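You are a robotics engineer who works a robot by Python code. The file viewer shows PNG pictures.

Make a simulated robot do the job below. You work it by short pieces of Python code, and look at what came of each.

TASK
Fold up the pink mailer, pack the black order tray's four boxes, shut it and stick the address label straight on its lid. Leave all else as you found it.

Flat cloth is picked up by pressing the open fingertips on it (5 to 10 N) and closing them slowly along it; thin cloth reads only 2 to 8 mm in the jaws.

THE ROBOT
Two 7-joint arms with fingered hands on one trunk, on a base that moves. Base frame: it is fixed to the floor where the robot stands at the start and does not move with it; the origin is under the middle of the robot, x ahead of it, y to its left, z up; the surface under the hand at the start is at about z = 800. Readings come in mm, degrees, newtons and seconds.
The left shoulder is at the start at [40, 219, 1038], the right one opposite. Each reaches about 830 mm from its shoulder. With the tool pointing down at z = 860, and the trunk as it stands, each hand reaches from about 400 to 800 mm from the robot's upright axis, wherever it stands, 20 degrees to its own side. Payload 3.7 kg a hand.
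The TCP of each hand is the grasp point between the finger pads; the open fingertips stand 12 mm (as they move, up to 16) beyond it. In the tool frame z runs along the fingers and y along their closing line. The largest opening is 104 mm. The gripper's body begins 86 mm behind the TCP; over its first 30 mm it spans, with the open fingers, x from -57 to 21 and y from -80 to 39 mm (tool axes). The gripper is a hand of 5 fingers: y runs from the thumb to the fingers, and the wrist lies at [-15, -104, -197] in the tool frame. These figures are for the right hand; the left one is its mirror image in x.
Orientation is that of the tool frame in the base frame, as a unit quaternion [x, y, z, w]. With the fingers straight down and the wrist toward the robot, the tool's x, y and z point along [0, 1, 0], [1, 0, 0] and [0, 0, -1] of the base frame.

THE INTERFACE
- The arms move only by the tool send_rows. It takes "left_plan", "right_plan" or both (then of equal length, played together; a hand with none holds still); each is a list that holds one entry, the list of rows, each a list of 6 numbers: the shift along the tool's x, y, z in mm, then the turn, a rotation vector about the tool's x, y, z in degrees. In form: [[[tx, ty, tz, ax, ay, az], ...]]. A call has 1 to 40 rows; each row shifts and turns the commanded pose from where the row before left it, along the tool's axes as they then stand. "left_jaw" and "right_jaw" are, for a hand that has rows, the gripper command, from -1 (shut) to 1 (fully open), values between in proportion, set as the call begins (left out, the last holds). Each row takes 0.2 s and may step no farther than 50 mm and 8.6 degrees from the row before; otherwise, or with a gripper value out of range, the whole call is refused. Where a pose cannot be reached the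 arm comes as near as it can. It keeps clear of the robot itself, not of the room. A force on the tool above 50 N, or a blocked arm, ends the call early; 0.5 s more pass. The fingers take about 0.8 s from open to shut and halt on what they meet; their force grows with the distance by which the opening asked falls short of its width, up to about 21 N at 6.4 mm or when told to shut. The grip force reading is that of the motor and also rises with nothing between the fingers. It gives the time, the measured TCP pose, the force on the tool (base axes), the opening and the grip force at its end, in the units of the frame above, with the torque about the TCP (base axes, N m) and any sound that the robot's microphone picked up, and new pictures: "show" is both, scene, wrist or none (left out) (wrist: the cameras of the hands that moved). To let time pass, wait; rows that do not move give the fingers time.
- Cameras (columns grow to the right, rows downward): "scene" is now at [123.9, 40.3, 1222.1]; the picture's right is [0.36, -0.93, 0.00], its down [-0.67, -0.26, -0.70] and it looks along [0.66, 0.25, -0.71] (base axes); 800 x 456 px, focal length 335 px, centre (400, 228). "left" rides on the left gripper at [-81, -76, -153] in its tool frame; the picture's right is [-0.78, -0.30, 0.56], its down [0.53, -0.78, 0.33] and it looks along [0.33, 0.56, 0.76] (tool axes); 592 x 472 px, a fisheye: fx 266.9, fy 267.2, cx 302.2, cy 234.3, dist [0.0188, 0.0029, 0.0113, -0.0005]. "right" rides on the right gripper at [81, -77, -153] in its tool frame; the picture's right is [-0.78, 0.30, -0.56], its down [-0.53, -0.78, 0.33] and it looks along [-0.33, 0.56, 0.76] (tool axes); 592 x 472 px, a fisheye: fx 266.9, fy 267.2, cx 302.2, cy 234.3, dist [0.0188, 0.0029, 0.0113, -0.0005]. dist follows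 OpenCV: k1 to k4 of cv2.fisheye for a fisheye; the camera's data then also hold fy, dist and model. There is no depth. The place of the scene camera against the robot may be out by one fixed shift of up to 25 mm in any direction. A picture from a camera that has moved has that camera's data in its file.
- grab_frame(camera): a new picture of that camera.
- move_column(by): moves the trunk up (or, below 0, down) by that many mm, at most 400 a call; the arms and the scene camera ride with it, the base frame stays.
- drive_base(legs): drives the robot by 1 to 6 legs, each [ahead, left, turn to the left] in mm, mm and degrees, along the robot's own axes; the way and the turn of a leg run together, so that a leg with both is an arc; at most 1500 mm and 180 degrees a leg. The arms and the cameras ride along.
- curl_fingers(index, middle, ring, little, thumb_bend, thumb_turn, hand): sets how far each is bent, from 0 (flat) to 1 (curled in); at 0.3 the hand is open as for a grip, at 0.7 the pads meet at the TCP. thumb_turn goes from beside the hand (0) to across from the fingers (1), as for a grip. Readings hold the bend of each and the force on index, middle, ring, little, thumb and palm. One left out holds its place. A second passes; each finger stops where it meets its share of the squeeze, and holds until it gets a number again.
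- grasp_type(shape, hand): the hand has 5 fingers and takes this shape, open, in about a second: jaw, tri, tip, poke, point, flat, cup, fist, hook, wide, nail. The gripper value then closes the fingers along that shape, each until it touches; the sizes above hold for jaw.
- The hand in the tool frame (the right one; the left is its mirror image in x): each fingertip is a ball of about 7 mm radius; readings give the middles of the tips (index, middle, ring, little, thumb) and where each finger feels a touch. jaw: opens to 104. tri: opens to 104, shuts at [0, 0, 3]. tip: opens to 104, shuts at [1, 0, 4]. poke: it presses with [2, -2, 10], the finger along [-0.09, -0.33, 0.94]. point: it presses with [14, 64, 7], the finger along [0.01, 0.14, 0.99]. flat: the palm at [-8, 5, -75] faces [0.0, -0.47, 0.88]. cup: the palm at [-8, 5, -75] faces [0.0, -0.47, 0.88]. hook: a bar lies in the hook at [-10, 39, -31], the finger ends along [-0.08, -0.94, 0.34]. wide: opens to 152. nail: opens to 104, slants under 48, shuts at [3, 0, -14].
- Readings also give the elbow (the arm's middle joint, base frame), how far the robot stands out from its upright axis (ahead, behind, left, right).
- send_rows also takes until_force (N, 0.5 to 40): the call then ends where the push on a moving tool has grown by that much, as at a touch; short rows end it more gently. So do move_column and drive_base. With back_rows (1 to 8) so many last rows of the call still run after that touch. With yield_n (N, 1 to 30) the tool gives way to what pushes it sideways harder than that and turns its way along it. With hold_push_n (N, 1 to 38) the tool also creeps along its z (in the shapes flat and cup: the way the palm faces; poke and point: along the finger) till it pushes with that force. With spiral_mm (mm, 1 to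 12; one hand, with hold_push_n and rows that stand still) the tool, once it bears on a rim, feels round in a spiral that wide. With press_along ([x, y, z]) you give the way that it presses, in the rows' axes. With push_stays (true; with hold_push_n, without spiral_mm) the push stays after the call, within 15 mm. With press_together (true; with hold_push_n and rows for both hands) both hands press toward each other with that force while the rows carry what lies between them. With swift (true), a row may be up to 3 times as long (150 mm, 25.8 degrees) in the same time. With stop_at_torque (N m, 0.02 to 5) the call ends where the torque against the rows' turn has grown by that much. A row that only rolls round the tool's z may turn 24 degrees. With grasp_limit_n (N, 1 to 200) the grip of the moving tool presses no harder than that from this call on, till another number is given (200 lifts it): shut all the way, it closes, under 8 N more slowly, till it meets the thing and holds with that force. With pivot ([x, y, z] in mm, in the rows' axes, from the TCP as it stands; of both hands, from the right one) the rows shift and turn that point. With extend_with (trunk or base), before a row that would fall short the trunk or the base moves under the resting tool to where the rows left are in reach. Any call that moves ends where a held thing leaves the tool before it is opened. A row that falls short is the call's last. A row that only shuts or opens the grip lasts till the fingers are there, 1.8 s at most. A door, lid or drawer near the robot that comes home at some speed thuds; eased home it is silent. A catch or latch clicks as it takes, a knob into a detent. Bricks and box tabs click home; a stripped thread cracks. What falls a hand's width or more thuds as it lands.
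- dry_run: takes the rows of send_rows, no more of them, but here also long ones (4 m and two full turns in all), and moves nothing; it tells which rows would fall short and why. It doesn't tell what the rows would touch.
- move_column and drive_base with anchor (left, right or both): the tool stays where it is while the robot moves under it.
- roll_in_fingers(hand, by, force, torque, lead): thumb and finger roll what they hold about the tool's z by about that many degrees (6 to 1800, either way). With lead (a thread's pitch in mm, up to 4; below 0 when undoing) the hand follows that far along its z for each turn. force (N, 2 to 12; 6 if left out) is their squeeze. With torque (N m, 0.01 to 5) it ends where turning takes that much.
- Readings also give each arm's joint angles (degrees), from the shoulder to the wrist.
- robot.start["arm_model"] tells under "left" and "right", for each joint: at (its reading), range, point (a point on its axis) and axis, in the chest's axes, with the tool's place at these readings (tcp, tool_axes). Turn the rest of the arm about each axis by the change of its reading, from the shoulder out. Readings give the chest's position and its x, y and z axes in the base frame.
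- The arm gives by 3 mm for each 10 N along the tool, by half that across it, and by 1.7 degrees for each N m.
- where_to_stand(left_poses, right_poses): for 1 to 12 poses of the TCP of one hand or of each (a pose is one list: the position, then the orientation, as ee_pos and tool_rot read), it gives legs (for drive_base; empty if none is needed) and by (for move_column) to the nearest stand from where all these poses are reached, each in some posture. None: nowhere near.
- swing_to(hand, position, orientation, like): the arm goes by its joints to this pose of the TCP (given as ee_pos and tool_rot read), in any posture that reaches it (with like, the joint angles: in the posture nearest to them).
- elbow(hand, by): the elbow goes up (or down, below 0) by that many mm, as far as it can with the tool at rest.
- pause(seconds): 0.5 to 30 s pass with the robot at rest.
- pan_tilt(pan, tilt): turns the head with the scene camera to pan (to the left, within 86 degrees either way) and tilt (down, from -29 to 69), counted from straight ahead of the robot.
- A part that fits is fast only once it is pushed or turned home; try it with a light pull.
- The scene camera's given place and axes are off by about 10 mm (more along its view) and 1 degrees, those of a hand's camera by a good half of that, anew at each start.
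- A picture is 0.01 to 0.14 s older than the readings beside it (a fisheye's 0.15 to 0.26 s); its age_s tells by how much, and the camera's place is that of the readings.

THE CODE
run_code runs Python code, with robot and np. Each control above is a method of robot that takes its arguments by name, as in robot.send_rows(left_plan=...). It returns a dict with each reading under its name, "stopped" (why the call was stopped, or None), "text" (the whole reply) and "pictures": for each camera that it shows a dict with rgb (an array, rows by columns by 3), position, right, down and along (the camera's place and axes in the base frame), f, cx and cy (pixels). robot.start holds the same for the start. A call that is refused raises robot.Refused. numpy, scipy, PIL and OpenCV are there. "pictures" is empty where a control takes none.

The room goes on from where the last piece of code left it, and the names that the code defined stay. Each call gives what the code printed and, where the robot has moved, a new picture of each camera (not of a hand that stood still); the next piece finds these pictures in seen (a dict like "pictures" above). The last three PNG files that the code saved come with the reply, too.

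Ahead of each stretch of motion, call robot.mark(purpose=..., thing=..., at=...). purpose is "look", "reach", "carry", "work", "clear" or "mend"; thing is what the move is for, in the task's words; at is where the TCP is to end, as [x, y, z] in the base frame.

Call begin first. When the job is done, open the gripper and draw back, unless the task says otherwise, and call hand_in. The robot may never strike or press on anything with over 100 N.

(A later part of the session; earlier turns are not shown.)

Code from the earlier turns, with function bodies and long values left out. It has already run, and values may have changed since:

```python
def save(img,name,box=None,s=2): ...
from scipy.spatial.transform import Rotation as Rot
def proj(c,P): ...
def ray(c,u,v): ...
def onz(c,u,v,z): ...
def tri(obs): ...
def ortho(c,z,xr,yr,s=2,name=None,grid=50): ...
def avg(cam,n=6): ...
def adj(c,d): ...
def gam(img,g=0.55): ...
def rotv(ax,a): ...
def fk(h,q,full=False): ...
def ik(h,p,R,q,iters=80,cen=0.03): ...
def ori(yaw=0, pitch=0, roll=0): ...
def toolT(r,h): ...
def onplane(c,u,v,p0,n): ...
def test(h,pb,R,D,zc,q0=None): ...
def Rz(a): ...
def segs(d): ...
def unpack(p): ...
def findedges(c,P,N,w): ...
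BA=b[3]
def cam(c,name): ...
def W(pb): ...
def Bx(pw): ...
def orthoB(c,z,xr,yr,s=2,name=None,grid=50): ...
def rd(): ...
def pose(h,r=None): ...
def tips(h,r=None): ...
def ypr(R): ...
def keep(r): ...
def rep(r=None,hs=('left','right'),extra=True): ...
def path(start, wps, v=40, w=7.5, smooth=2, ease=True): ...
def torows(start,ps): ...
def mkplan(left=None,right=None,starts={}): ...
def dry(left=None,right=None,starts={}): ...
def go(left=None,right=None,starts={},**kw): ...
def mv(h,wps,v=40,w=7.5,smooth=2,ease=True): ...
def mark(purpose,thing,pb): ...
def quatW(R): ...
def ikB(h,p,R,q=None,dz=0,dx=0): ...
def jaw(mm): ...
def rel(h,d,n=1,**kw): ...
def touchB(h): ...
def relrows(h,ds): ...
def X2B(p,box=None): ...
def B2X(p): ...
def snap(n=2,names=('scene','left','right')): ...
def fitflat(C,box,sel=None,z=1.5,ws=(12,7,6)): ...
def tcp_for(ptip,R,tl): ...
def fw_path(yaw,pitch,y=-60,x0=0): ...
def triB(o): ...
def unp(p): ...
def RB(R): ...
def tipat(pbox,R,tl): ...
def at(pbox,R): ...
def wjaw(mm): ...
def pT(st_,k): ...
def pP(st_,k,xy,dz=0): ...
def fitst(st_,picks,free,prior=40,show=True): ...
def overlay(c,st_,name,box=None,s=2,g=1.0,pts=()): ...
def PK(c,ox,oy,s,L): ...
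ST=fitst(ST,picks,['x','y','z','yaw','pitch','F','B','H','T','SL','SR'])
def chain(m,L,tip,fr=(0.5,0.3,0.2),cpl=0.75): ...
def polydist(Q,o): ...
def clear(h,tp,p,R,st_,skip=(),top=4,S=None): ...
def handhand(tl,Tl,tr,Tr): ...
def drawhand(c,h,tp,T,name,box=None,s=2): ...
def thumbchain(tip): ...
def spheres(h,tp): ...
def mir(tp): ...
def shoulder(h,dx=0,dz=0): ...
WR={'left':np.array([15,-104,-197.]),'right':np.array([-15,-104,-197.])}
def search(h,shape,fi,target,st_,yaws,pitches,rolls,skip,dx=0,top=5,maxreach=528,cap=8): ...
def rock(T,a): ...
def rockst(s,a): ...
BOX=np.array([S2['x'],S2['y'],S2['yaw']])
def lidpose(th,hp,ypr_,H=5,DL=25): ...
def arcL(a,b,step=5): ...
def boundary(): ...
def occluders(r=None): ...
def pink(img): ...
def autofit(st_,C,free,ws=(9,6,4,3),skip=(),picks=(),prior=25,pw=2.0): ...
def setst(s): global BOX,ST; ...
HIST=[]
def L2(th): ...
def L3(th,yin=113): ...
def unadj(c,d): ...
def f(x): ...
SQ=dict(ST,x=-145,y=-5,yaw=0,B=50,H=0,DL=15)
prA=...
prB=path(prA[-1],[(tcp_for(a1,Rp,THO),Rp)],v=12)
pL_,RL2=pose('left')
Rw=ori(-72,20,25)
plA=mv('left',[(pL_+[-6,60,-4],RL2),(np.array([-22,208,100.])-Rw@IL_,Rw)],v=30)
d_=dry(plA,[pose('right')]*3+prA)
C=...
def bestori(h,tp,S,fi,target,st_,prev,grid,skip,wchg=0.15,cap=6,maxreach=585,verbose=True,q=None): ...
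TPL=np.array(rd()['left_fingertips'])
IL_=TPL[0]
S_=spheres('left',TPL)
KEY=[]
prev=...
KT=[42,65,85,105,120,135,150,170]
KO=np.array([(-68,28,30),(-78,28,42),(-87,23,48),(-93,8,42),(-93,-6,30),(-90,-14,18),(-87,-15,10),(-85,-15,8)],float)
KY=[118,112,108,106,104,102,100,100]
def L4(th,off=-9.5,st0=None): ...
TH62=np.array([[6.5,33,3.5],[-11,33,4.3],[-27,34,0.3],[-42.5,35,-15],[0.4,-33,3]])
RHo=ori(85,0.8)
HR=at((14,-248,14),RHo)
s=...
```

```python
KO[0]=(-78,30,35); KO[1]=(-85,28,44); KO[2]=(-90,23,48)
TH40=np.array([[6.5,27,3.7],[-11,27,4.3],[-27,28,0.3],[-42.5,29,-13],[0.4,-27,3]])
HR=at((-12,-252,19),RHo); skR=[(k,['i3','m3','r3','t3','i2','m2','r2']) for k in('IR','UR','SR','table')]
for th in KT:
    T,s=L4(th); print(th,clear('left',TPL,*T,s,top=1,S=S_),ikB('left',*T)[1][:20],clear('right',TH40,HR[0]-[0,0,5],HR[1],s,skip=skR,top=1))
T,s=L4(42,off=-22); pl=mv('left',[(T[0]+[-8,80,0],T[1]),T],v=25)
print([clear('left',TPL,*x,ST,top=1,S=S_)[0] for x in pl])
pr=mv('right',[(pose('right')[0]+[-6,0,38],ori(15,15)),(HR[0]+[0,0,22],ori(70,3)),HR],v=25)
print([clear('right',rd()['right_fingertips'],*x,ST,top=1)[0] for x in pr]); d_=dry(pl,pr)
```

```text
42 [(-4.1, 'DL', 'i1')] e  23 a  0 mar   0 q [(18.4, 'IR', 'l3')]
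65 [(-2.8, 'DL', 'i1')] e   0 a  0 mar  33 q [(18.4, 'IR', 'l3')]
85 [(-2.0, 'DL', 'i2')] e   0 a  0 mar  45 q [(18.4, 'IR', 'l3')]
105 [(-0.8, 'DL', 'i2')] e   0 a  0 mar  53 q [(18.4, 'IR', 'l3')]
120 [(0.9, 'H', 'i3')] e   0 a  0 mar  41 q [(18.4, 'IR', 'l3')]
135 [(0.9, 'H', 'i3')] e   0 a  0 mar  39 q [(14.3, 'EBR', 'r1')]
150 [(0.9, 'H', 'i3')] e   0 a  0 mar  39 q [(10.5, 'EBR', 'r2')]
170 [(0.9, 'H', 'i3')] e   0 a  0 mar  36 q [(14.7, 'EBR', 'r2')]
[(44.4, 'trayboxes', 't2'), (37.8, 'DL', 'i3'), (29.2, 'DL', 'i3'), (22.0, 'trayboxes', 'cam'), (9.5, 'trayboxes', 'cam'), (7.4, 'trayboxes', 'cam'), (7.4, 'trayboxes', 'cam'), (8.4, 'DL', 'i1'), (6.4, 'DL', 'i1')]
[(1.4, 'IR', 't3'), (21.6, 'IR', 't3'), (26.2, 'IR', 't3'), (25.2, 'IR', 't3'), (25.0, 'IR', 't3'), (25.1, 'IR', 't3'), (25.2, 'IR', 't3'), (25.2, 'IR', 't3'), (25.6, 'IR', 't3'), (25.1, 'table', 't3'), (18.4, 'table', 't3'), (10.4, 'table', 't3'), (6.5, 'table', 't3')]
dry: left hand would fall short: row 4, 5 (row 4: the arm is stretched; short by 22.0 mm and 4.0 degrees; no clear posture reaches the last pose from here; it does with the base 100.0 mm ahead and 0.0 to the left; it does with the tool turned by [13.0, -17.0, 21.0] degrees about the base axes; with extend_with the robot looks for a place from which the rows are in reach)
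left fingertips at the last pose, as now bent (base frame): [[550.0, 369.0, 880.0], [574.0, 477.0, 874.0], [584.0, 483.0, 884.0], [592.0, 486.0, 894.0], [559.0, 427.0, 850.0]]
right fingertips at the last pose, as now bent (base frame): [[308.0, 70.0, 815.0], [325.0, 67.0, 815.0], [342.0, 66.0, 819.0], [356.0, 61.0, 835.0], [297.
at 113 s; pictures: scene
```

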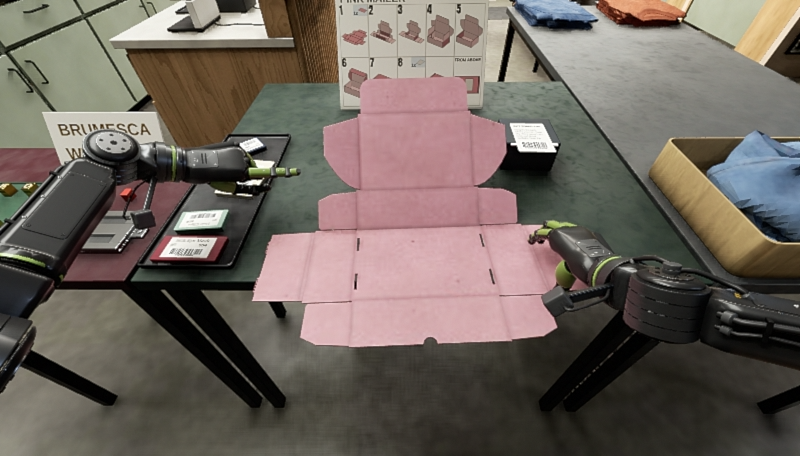

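```python
KO[0]=(-68,26,22); KO[1]=(-82,28,40); KY=[130,113,108,106,104,102,100,100]
T,s=L4(42,off=-22); pl=mv('left',[(T[0]+[-22,62,2],T[1]),T],v=25)
print([clear('left',TPL,*x,ST,top=1,S=S_)[0] for x in pl]); d_=dry(pl,pr)
if 'every row' in d_['text']:
    mark('reach','pink mailer: hold the side panel, finger behind the lid',pr[-1][0]); go(pl,pr,right_jaw=jaw(40))
    keep(robot.send_rows(right_plan=[[[0]*6]*6],hold_push_n=22,push_stays=True)); rep(); print(B2X(tips('right')))
    pl=mv('left',[L4(t)[0] for t in np.r_[44,np.arange(50,111,6)]],v=18,w=6); d_=dry(left=pl)
    if 'every row' in d_['text']:
        mark('work','pink mailer: overfold the back wall',pl[-1][0]); go(left=pl); rep()
        C=snap(); s=autofit(dict(ST,B=110,H=7),{k:C[k] for k in('scene','right')},['x','y','yaw','B'],skip=('DL',),ws=(14,9,6,4)); overlay(C['scene'],s,'a.png',(200,20,620,400),3)
```

```text
[(45.6, 'trayboxes', 't2'), (31.4, 'DL', 'i3'), (21.2, 'DL', 'i3'), (15.8, 'DL', 'i3'), (8.6, 'DL', 'i2'), (2.1, 'DL', 'i1'), (0.9, 'DL', 'i1')]
dry: every row is in reach
left fingertips at the last pose, as now bent (base frame): [[551.0, 381.0, 880.0], [550.0, 492.0, 873.0], [562.0, 499.0, 881.0], [571.0, 505.0, 889.0], [541.0, 440.0, 852.0]]
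right fingertips at the last pose, as now bent (base frame): [[308.0, 70.0, 815.0], [325.0, 67.0, 815.0], [342.0, 66.0, 819.0], [356.0, 61.0, 835.0], [297.0, -32.0, 815.0]]
t 118.0 stopped: None {'left_mean force': [-0.2, -0.01, 0.02], 'right_mean force': [-1.75, -2.8, 17.63], 'right_touch': [[10.2, 25.1, 11.5], [-5.9, 23.9, 11.3], None, None, [6.0, -31.2, 11.9]]}
 L p[ 48.2 193.9  26.2] ypr[-68.   25.8  22.2] F[ 1.   0.1 -0.2] w50.5 ff[0.0, 0.0, 0.1, 0.0, 0.0, 0.1] q[62, 19, -33, 28, 101, -61, -105]
    idx [ 44.2 110.7  81. ] mid [ 28.1 220.2  75.8] thumb [ 25.7 166.9  53.5]
 R p[-146.9 -281.4   14.1] ypr[87.8 -0.1 -0.4] F[-1.9 -2.7 22.8] w38.8 ff[1.5, 0.8, 0.0, 0.0, 19.6, 0.1] q[82, 53, -98, 71, 128, -66, -83]
    idx [-151.8 -257.6   10.6] mid [-135.1 -256.6    9.5] thumb [-150.  -308.1   10.8]
[[ -13.4 -228.    10.6]
 [   3.3 -227.9    9.5]
 [  20.2 -227.2   14.2]
 [  34.2 -225.9   25.7]
 [ -14.2 -278.5   10.8]]
dry: every row is in reach
left fingertips at the last pose, as now bent (base frame): [[382.0, 372.0, 936.0], [403.0, 475.0, 970.0], [413.0, 476.0, 982.0], [419.0, 476.0, 994.0], [391.0, 436.0, 930.0]]
t 121.8 stopped: None {'right_touch': [[10.2, 26.3, 11.5], [-6.7, 25.2, 11.9], None, None, [2.7, -30.8, 11.6]]}
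 L p[-89.7 170.9 119.8] ypr[-92.7   3.7  38.1] F[ 0.5  0.5 -0.2] w50.5 ff[0.1, 0.0, 0.0, 0.0, 0.1, 0.0] q[52, 45, -42, 96, 84, -60, -73]
    idx [-122.3   78.2  136.8] mid [-116.3  183.1  171.7] thumb [-122.8  143.1  130.5]
 R p[-149.9 -281.4   14.8] ypr[87.6  0.2 -0.1] F[-4.  -3.4 22.6] w39.3 ff[2.4, 2.0, 0.0, 0.1, 17.3, 0.0] q[82, 54, -98, 71, 129, -66, -83]
    idx [-154.6 -255.3   11.3] mid [-137.5 -254.4   11.2] thumb [-150.9 -309.    11.7]
{'x': (-141.2, 0.2), 'y': (-35.3, 0.3), 'yaw': (6.9, 0.1), 'B': (108.6, 0.3)} [112, 87] med 0.58
at 122 s; pictures: scene, right, left, a.png
```

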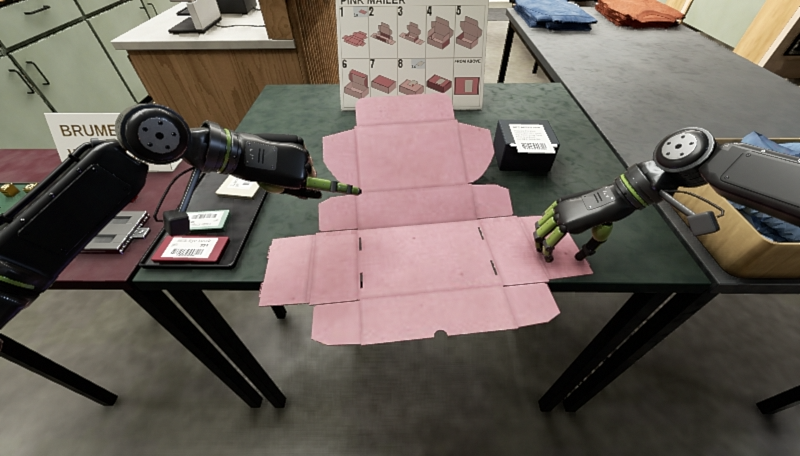

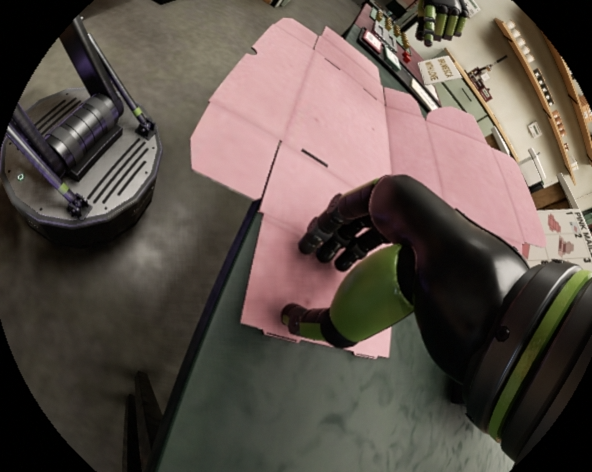

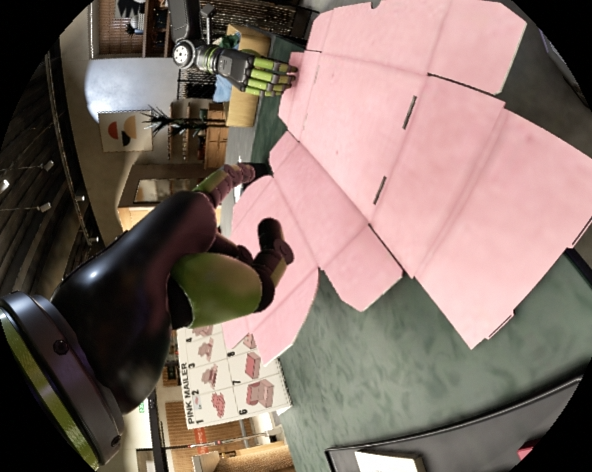

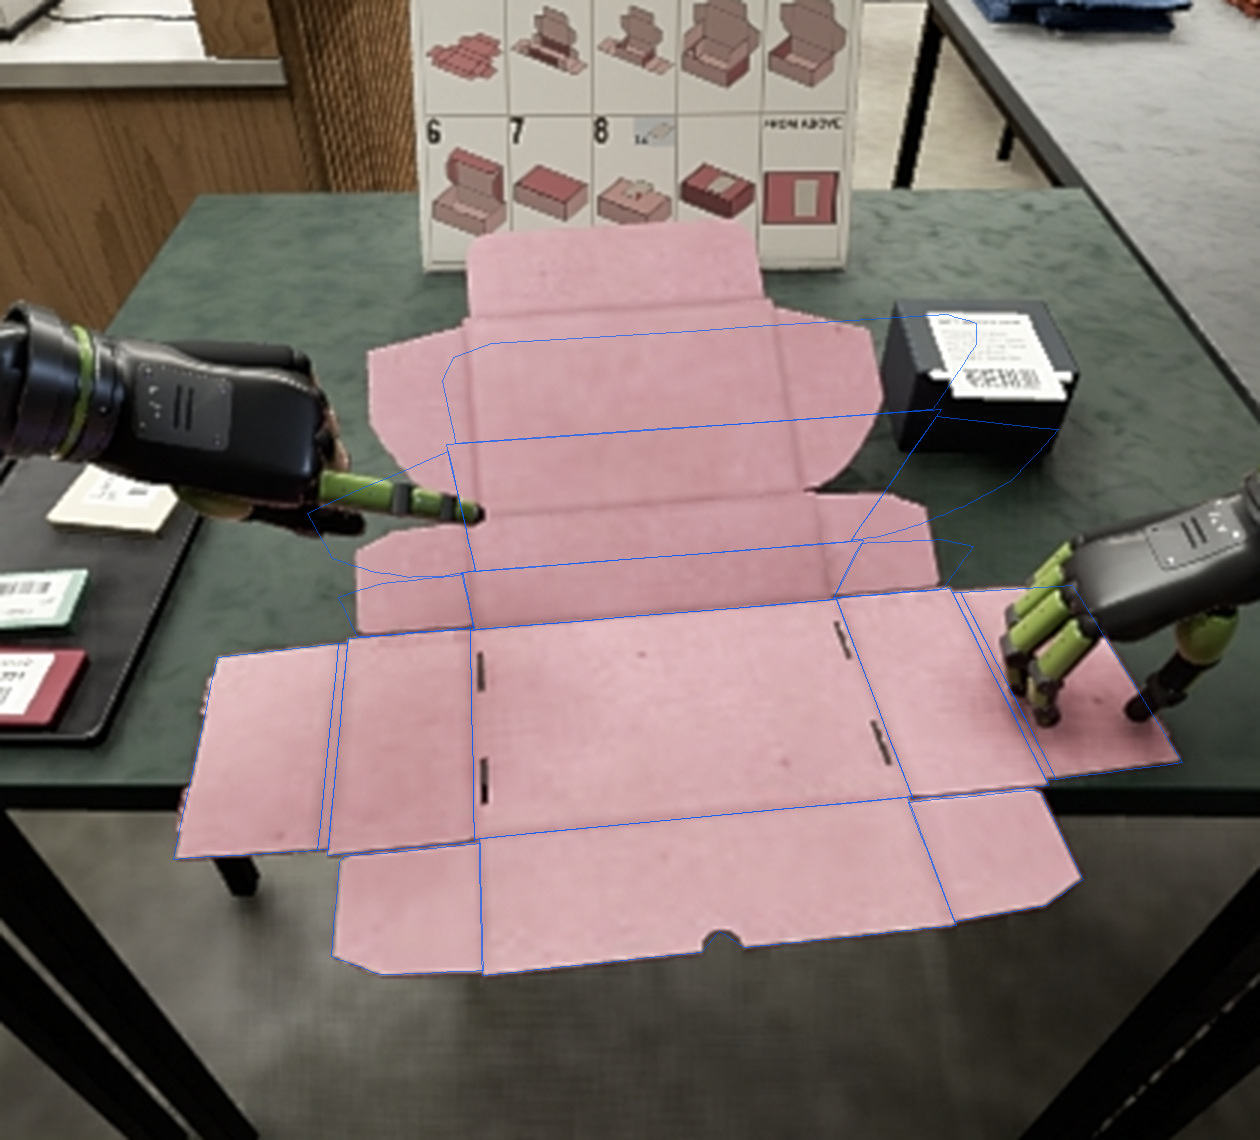

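```python
s=autofit(dict(s,B=30,H=-2,DL=10),C,['x','y','yaw','B','H','DL'],ws=(16,10,6,4)); setst(s); HIST.append((C,rd(),dict(ST)))
overlay(C['scene'],s,'a.png',(200,20,620,400),3)
keep(robot.pause(seconds=3)); C=snap(); s=autofit(ST,C,['x','y','yaw','B','H','DL'],ws=(8,6,4)); print(rd()['clock'])
import glob; print(sorted(glob.glob('pics/*'))[-12:])
```

```text
{'x': (-142.5, 0.2), 'y': (-36.0, 0.2), 'yaw': (7.1, 0.1), 'B': (31.1, 0.6), 'H': (-2.7, 0.9), 'DL': (15.6, 0.8)} [187, 126, 134] med 0.89
{'x': (-141.8, 0.2), 'y': (-36.0, 0.2), 'yaw': (7.1, 0.1), 'B': (30.5, 0.6), 'H': (-1.7, 0.9), 'DL': (15.4, 0.7)} [185, 129, 143] med 0.84
124.8
['pics/334_scene.json', 'pics/334_scene.png', 'pics/335_scene.json', 'pics/335_scene.png', 'pics/336_left.json', 'pics/336_left.png', 'pics/337_left.json', 'pics/337_left.png', 'pics/338_right.json', 'pics/338_right.png', 'pics/339_right.json', 'pics/339_right.png']
at 125 s; pictures: scene, a.png
```

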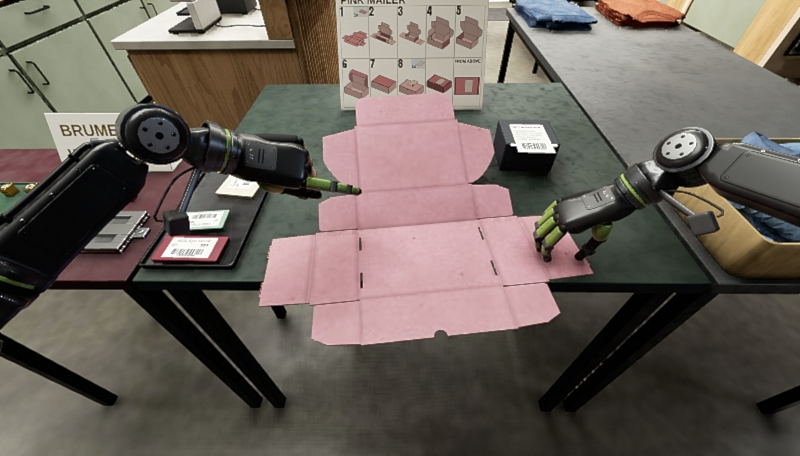

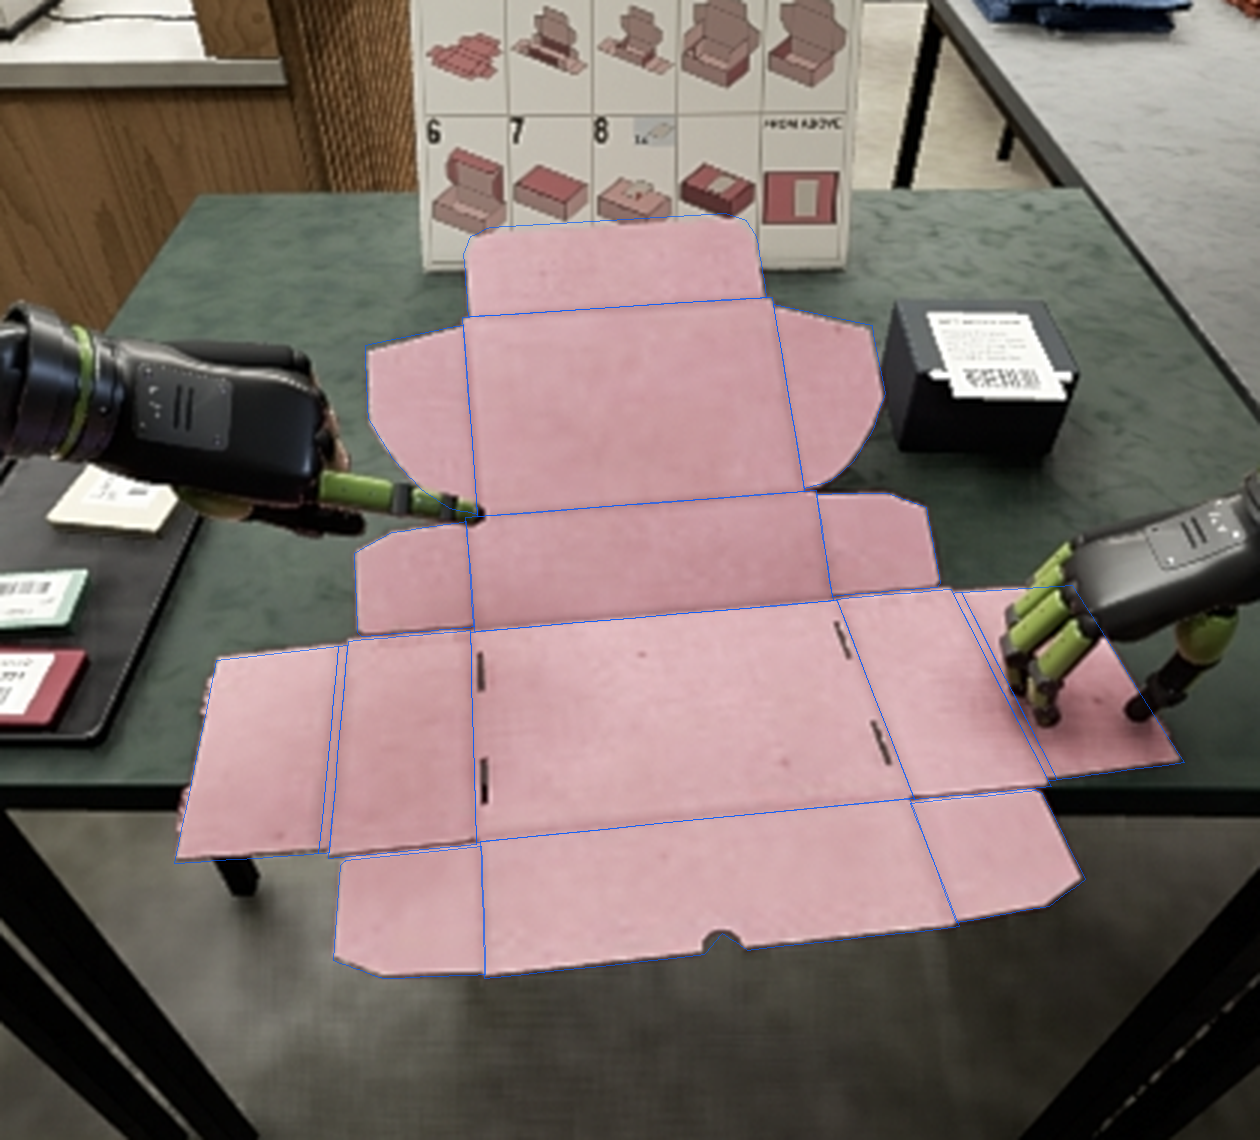

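```python
setst(dict(s,x=-141.5,y=-35.7,B=30,H=-2,DL=15))
KT=[29,45,65,85,105,120,135,150,170]
KO=np.array([(-60,20,12),(-68,26,25),(-79,28,40),(-86,23,48),(-89,8,42),(-89,-6,30),(-86,-14,18),(-83,-15,10),(-81,-15,8)],float)
KY=[136,122,112,108,106,104,102,100,100]
def L4(th,off=-9.5,st0=None):
    s=dict(st0 or ST,B=th,H=np.interp(th,[30,110],[-2,7]),DL=np.interp(th,[30,60],[15,22])); R=ori(*[np.interp(th,KT,KO[:,i]) for i in range(3)])
    return (pP(s,'H',(226,np.interp(th,KT,KY)),off)-R@IL_,R),s
T,s=L4(30,off=-21); fd=T[1]@np.array([0,.85,.53]); hd=fd*[1,1,0]/np.hypot(*fd[:2])
pl=mv('left',[(T[0]-hd*80+[-10,0,50],T[1]),(T[0]-hd*72+[0,0,8],T[1]),T],v=28)
print([clear('left',TPL,*x,ST,top=1,S=S_)[0] for x in pl]); d_=dry(left=pl)
for th in KT: T,s=L4(th); print(th,clear('left',TPL,*T,s,top=2,S=S_),ikB('left',*T)[1][:20],clear('right',rd()['right_fingertips'],*pose('right'),s,skip=skR,top=1))
if 'every row' in d_['text']:
    mark('mend','pink mailer: finger behind the lid again',pl[-1][0]); go(left=pl); rep(hs=['left'])
```

```text
[(107.7, 'EBL', 't2'), (93.5, 'EBL', 't2'), (82.4, 'EBL', 't3'), (65.7, 'DL', 'i3'), (47.0, 'DL', 'i3'), (33.6, 'DL', 'i3'), (23.4, 'DL', 'i3'), (19.1, 'DL', 'i3'), (9.3, 'DL', 'i2'), (2.4, 'DL', 'i1'), (0.8, 'DL', 'i1')]
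dry: every row is in reach
left fingertips at the last pose, as now bent (base frame): [[567.0, 393.0, 853.0], [548.0, 502.0, 853.0], [560.0, 511.0, 859.0], [569.0, 518.0, 866.0], [543.0, 450.0, 831.0]]
29 [(-9.4, 'DL', 'i1'), (16.8, 'H', 'i3')] e   0 a  0 mar  35 q [(18.2, 'IR', 'l3')]
45 [(-5.3, 'DL', 'i1'), (4.7, 'H', 'i3')] e   0 a  0 mar  39 q [(18.2, 'IR', 'l3')]
65 [(-1.1, 'DL', 'i2'), (0.6, 'H', 'i3')] e   0 a  0 mar  44 q [(18.2, 'IR', 'l3')]
85 [(-1.3, 'DL', 'i3'), (-1.2, 'H', 'i3')] e   0 a  0 mar  51 q [(18.2, 'IR', 'l3')]
105 [(-0.6, 'DL', 'i3'), (-0.6, 'H', 'i3')] e   0 a  0 mar  48 q [(18.2, 'IR', 'l3')]
120 [(0.9, 'H', 'i3'), (2.8, 'DL', 'i3')] e   0 a  0 mar  38 q [(18.2, 'IR', 'l3')]
135 [(0.9, 'H', 'i3'), (6.5, 'DL', 'i3')] e   0 a  0 mar  36 q [(17.7, 'DR', 'palm')]
150 [(0.9, 'H', 'i3'), (8.1, 'DL', 'i3')] e   0 a  0 mar  36 q [(15.2, 'DR', 'i1')]
170 [(0.9, 'H', 'i3'), (8.1, 'DL', 'i3')] e   0 a  0 mar  34 q [(18.2, 'IR', 'l3')]
t 128.1 stopped: None {'right_touch': [[9.7, 27.7, 12.2], None, None, None, [3.7, -30.9, 11.9]]}
 L p[ 37.2 208.8   2.2] ypr[-60.6  20.2  12.9] F[-0.8 -0.6 -0.8] w50.5 ff[0.1, 0.0, 0.0, 0.0, 0.0, 0.0] q[60, 21, -36, 33, 95, -57, -87]
    idx [ 56.3 126.1  54.5] mid [ 22.8 231.7  55.3] thumb [ 24.6 178.6  32.4]
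at 128 s; pictures: scene, left
```

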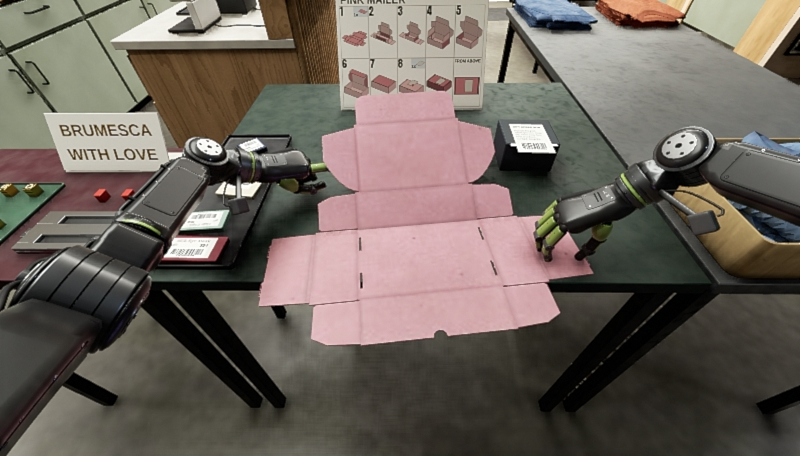

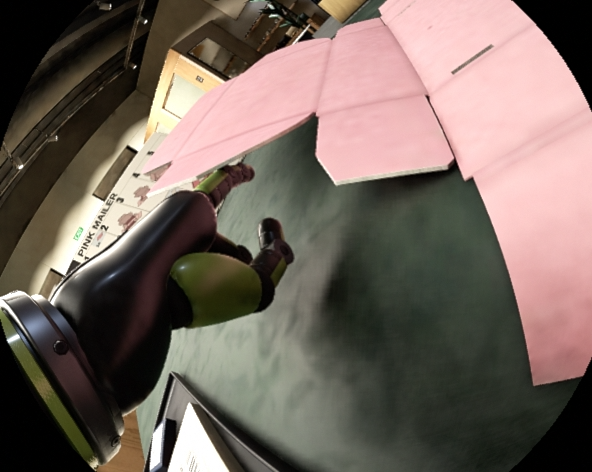

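```python
pl=mv('left',[L4(33,off=-15)[0]]+[L4(t)[0] for t in np.arange(40,116,5)],v=10,w=4); d_=dry(left=pl)
if 'every row' in d_['text']:
    mark('work','pink mailer: overfold the back wall',pl[-1][0]); go(left=pl); rep()
    C=snap(); s=autofit(dict(ST,B=115,H=7),{k:C[k] for k in('scene','right')},['x','y','yaw','B'],skip=('DL',),ws=(14,9,6,4)); overlay(C['scene'],s,'a.png',(200,20,620,400),3)
```

```text
dry: every row is in reach
left fingertips at the last pose, as now bent (base frame): [[370.0, 365.0, 935.0], [381.0, 467.0, 976.0], [392.0, 468.0, 988.0], [399.0, 468.0, 999.0], [372.0, 430.0, 933.0]]
t 134.7 stopped: None {'left_touch': [[-21.7, 86.9, -40.5], None, None, None, None], 'right_touch': [[9.7, 28.5, 12.8], None, None, None, [3.6, -32.0, 12.1]]}
 L p[-113.1  168.5  122.2] ypr[-88.8  -1.3  33.9] F[0.8 0.1 0. ] w52.3 ff[0.9, 0.1, 0.1, 0.0, 0.1, 0.0] q[53, 45, -43, 104, 74, -65, -56]
    idx [-138.2   69.   134.3] mid [-137.   174.   176.5] thumb [-141.8  136.3  133. ]
 R p[-149.6 -279.8   16.3] ypr[87.9  0.1 -0.3] F[-1.1 -2.5 21.7] w37.7 ff[2.7, 0.0, 0.1, 0.0, 19.6, 0.0] q[82, 53, -98, 71, 128, -66, -83]
    idx [-154.8 -252.4   12. ] mid [-137.1 -253.4   12.3] thumb [-150.4 -307.5   13.5]
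{'x': (-148.7, 0.2), 'y': (-34.6, 0.3), 'yaw': (8.5, 0.1), 'B': (119.6, 1.9)} [108, 97] med 0.55
at 135 s; pictures: scene, left, a.png
```

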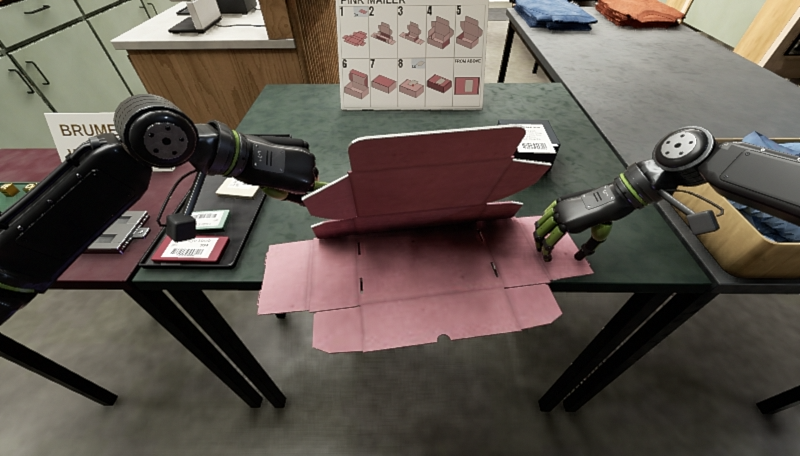

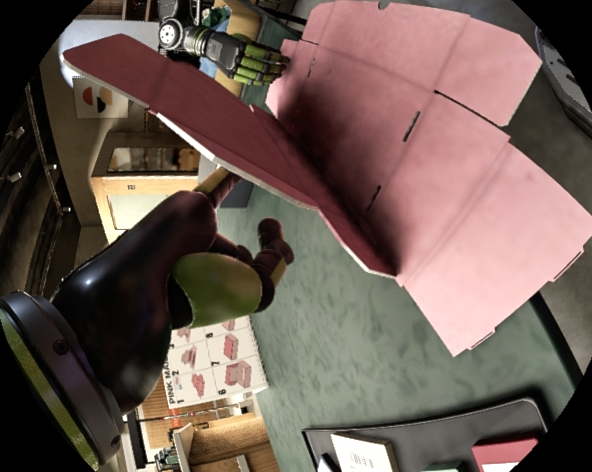

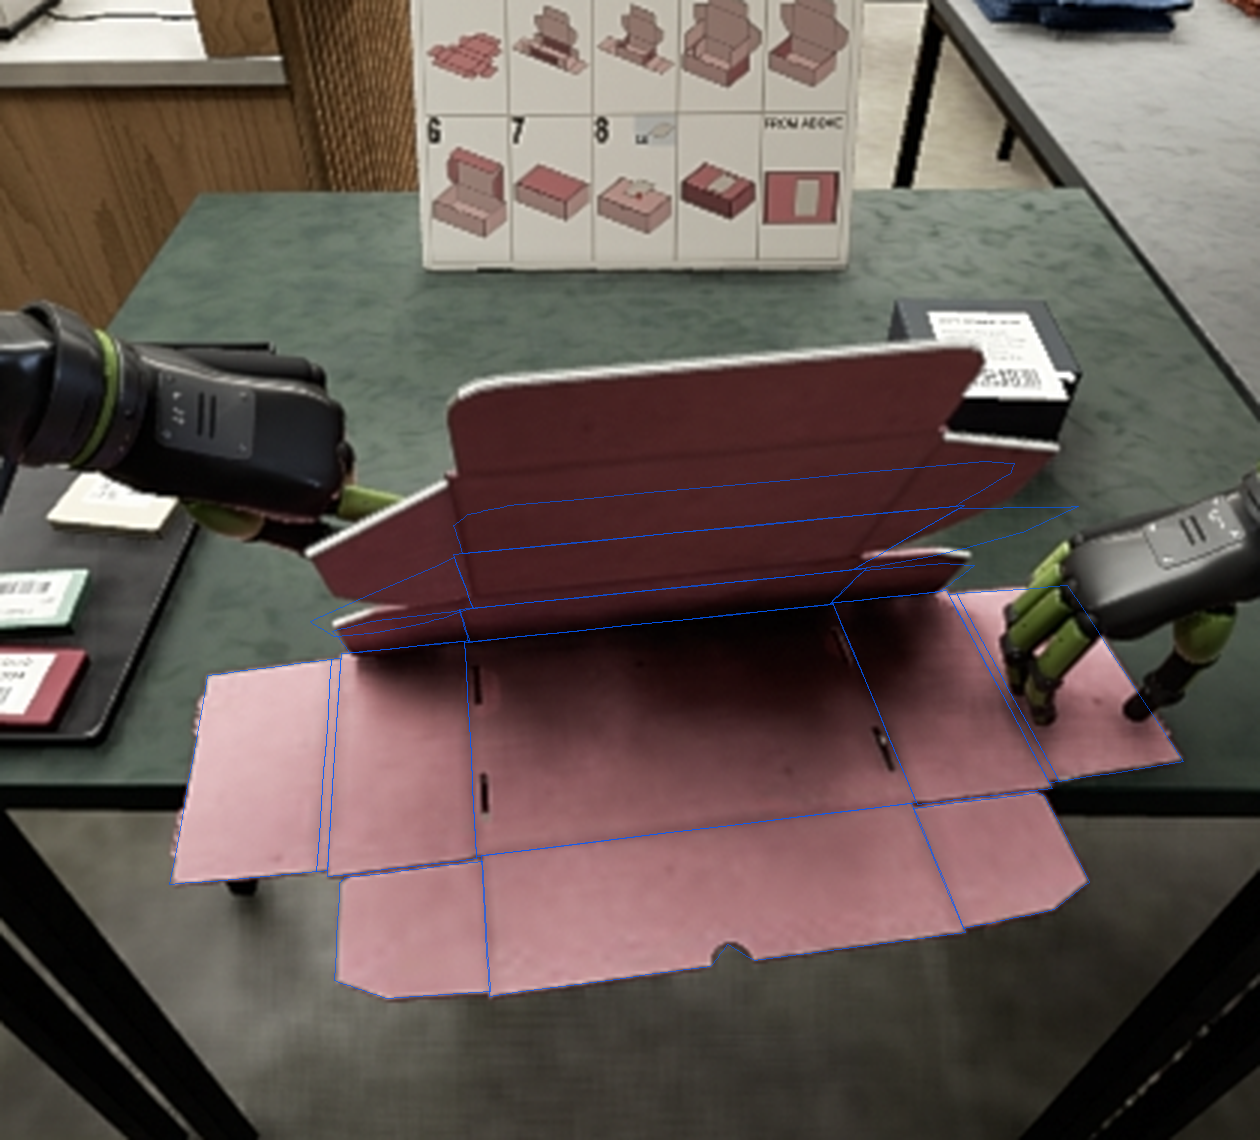

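```python
setst(dict(s,B=112,H=4)); HIST.append((C,rd(),dict(ST)))
pl=mv('left',[L4(t)[0] for t in np.arange(120,171,5)],v=12,w=4); d_=dry(left=pl)
if 'every row' in d_['text']:
    mark('work','pink mailer: overfold the back wall',pl[-1][0]); go(left=pl); rep(hs=['left'])
    for i in range(3):
        keep(robot.pause(seconds=1.5)); print(rd()['clock'],np.round(np.array(rd()['left_mean force'])@Rz(BA),2).tolist(),rd()['left_finger forces'])
    C=snap(); s=autofit(dict(ST,B=170,H=4),C,['x','y','yaw','B','H'],skip=('DL',),ws=(14,9,6,4)); overlay(C['scene'],s,'a.png',(200,100,620,456),3); overlay(C['left'],s,'b.png',None,2)
```

```text
dry: every row is in reach
left fingertips at the last pose, as now bent (base frame): [[270.0, 367.0, 825.0], [288.0, 452.0, 891.0], [302.0, 455.0, 897.0], [313.0, 454.0, 904.0], [266.0, 424.0, 846.0]]
t 139.3 stopped: None {'left_touch': [[-11.8, 99.3, -22.2], None, None, None, None], 'right_touch': [[9.9, 28.0, 11.3], None, None, None, [3.5, -30.9, 11.8]]}
 L p[-232.2  150.3   35.9] ypr[-80.8 -13.5   7.9] F[1.3 0.6 8. ] w51.4 ff[6.9, 0.1, 0.1, 0.1, 0.1, 0.0] q[51, 43, -53, 113, 69, -83, -25]
    idx [-228.3   48.4   36.2] mid [-228.7  144.3   95.1] thumb [-246.9  111.2   51.3]
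140.8 [-0.6, -0.0, 6.55] [5.6, 0.1, 0.0, 0.0, 0.1, 0.1]
142.3 [-0.85, -0.31, 5.85] [5.5, 0.0, 0.0, 0.1, 0.1, 0.0]
143.8 [-1.27, -0.06, 2.81] [5.3, 0.1, 0.1, 0.0, 0.0, 0.0]
{'x': (-149.3, 0.2), 'y': (-33.9, 0.2), 'yaw': (8.7, 0.0), 'B': (187.3, 1.4), 'H': (-20.6, 1.6)} [96, 52, 49] med 0.57
at 144 s; pictures: scene, left, a.png, b.png
```

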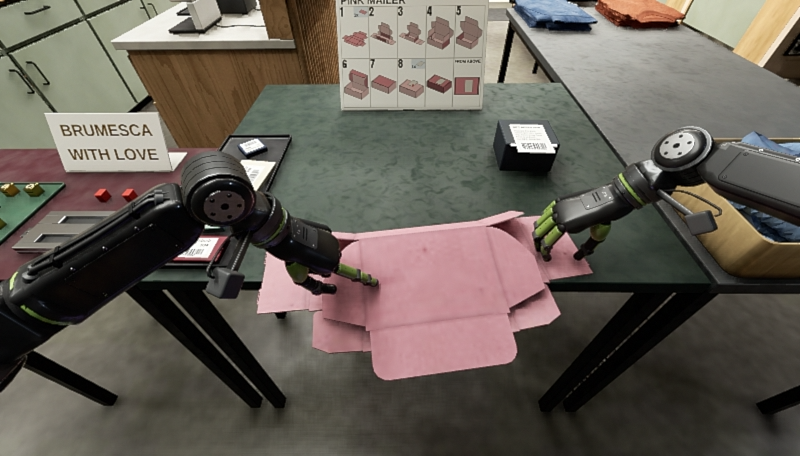

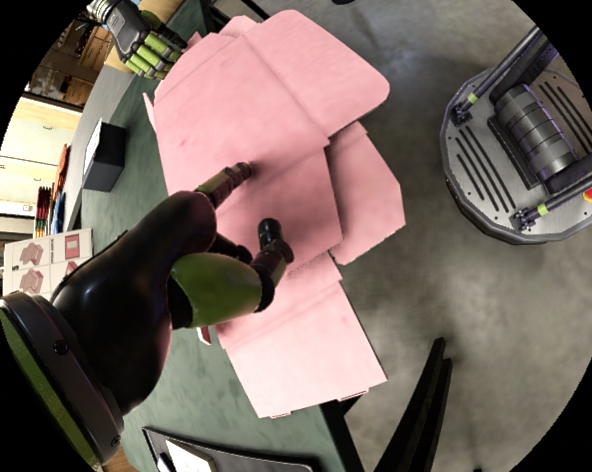

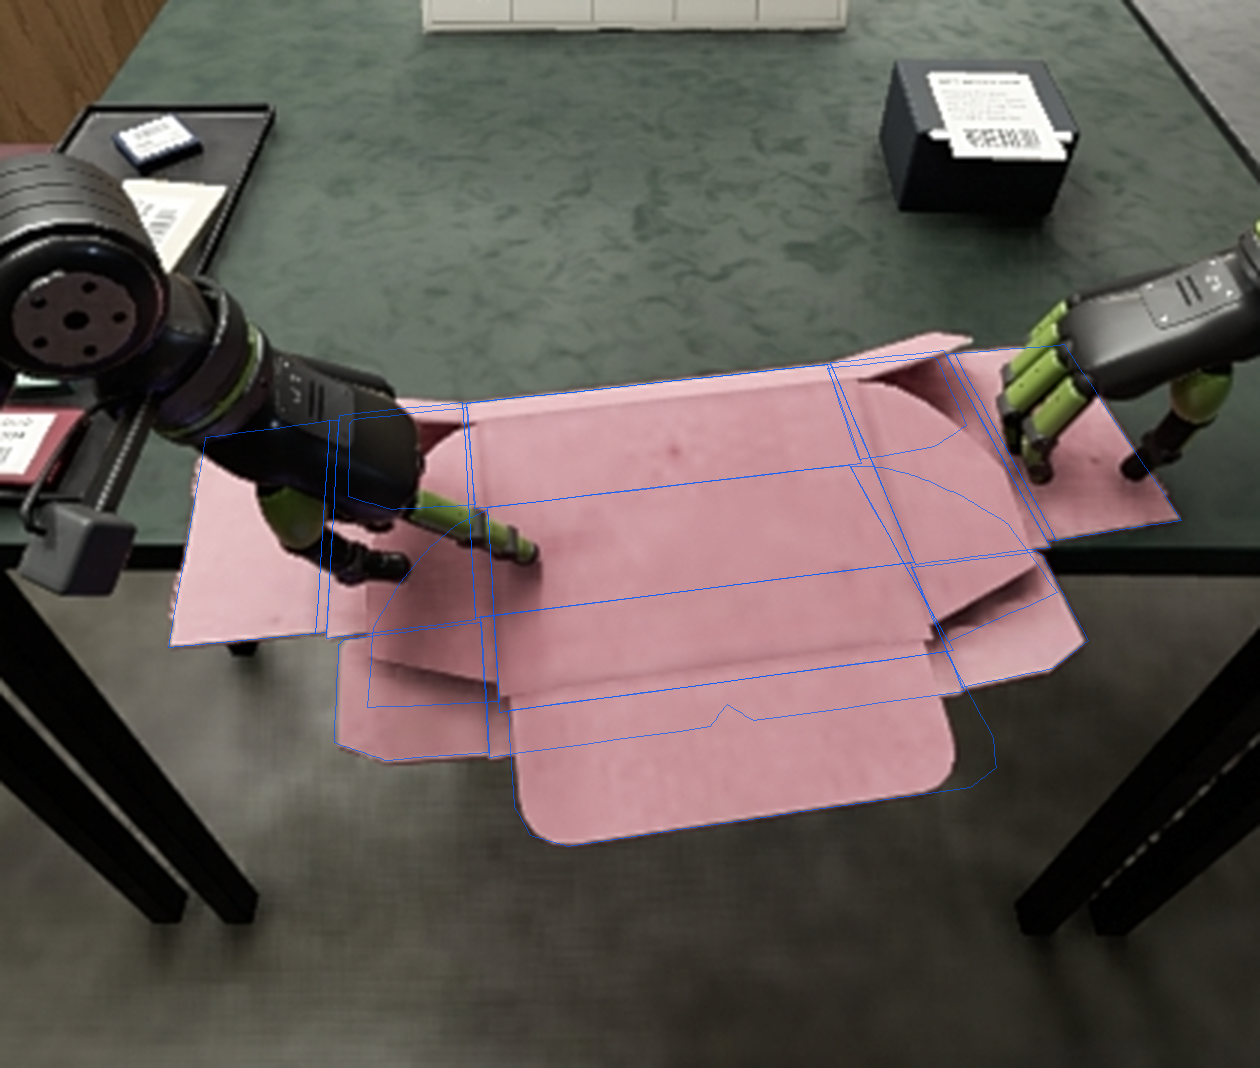

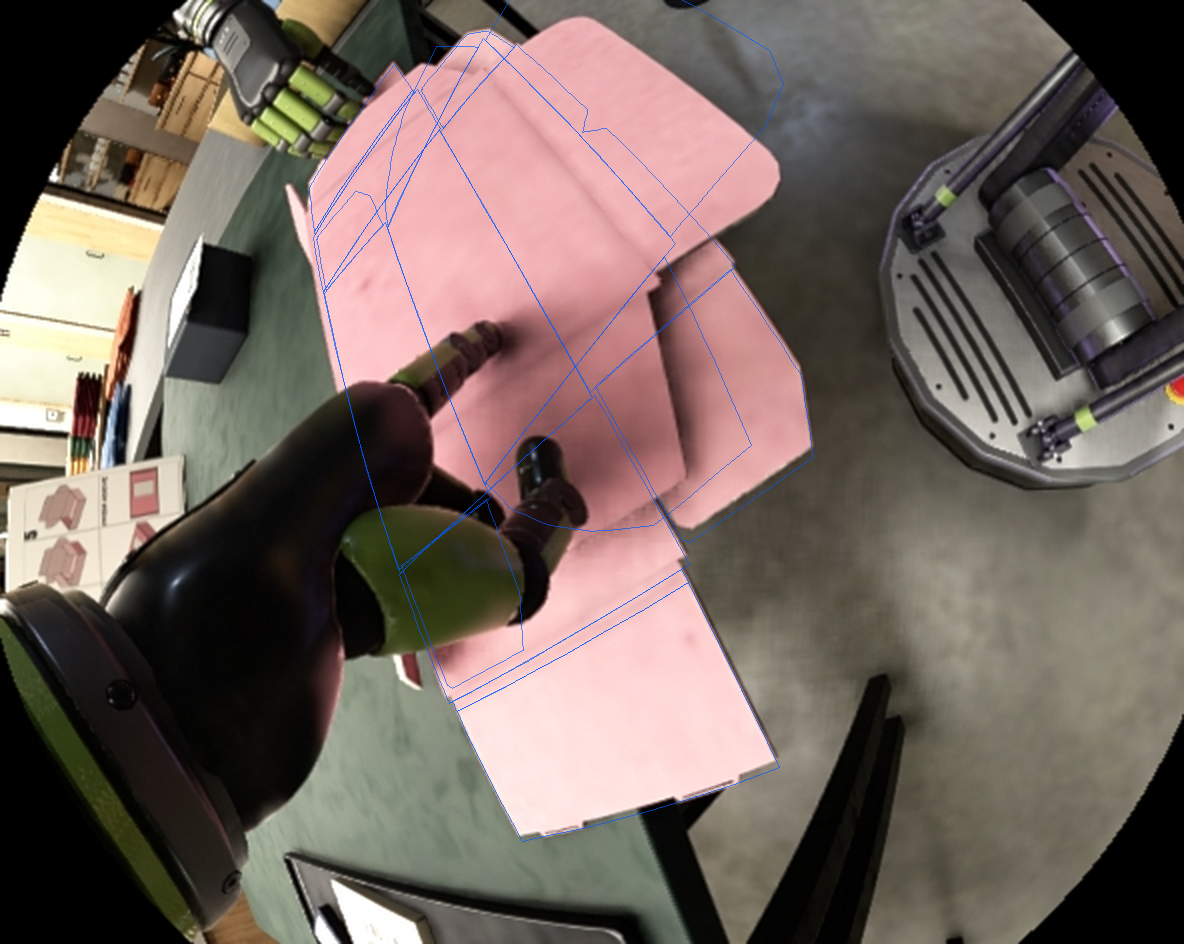

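```python
import inspect, time
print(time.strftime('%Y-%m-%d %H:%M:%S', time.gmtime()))
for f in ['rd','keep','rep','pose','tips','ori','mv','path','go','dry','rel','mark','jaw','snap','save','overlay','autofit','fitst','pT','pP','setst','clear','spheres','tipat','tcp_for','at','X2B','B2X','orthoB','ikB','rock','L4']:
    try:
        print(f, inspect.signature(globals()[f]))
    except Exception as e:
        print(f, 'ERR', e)
print(ST); print(BOX)
C={n:snap(n) for n in ['scene','left','right']}
save(C['scene']['rgb'],'s.png',(150,60,750,456),2)
save(C['left']['rgb'],'l.png',None,2)
save(C['right']['rgb'],'r.png',None,2)
```

```text
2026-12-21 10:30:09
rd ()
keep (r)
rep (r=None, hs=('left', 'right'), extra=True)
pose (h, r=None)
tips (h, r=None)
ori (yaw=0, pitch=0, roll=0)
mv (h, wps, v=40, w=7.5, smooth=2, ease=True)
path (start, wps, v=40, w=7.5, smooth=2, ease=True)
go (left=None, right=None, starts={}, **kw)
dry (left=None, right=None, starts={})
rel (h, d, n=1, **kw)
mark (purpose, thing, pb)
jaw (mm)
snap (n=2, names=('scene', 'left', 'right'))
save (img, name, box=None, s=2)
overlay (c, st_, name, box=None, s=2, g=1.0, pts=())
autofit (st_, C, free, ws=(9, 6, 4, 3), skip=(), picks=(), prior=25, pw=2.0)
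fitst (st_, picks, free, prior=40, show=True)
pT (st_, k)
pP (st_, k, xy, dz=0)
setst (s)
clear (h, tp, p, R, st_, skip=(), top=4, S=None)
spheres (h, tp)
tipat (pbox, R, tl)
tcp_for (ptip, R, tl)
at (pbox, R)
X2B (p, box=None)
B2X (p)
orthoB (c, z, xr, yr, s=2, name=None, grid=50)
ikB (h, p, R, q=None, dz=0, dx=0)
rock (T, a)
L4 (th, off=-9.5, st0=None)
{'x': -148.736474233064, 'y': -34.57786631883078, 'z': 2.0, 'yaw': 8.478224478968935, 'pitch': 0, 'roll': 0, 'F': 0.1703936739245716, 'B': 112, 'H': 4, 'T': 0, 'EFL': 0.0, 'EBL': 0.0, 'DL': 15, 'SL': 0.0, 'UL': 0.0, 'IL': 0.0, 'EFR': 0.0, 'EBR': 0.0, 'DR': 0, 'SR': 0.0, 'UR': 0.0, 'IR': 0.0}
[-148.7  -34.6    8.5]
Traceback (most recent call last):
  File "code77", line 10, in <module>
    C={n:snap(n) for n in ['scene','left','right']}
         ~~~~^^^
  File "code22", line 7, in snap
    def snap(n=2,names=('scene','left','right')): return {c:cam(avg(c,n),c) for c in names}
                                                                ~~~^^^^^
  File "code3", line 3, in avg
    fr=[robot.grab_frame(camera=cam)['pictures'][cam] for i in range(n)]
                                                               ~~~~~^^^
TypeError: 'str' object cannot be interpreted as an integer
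at 144 s; pictures: none, as the robot has not moved
```

```python
C=snap(2)
save(C['scene']['rgb'],'s.png',(150,60,750,456),2)
save(C['left']['rgb'],'l.png',None,2)
save(C['right']['rgb'],'r.png',None,2)
rep()
```

```text
t 143.8 stopped: None {'left_mean force': [-1.27, 0.11, 2.81], 'left_touch': [[-8.7, 99.8, -20.8], None, None, None, None], 'right_mean force': [-0.53, 0.0, 22.24], 'right_touch': [[10.0, 27.6, 11.8], None, None, None, [4.2, -31.1, 12.2]]}
 L p[-232.6  151.    33.6] ypr[-81.7 -14.2   7.8] F[-3.  -1.7  4.5] w52.1 ff[5.3, 0.1, 0.1, 0.0, 0.0, 0.0] q[51, 42, -53, 113, 69, -83, -26]
    idx [-227.2   49.    33.3] mid [-229.   144.2   92.7] thumb [-247.7  111.9   48.6]
 R p[-148.3 -278.9   14.5] ypr[87.8  0.  -0.6] F[ 0.4  0.2 23.1] w39.5 ff[1.8, 0.1, 0.0, 0.1, 20.5, 0.0] q[82, 53, -98, 71, 128, -65, -83]
    idx [-153.3 -251.2   10.5] mid [-135.7 -252.5   10.5] thumb [-149.6 -306.8   11.6]
at 144 s; pictures: s.png, l.png, r.png
```

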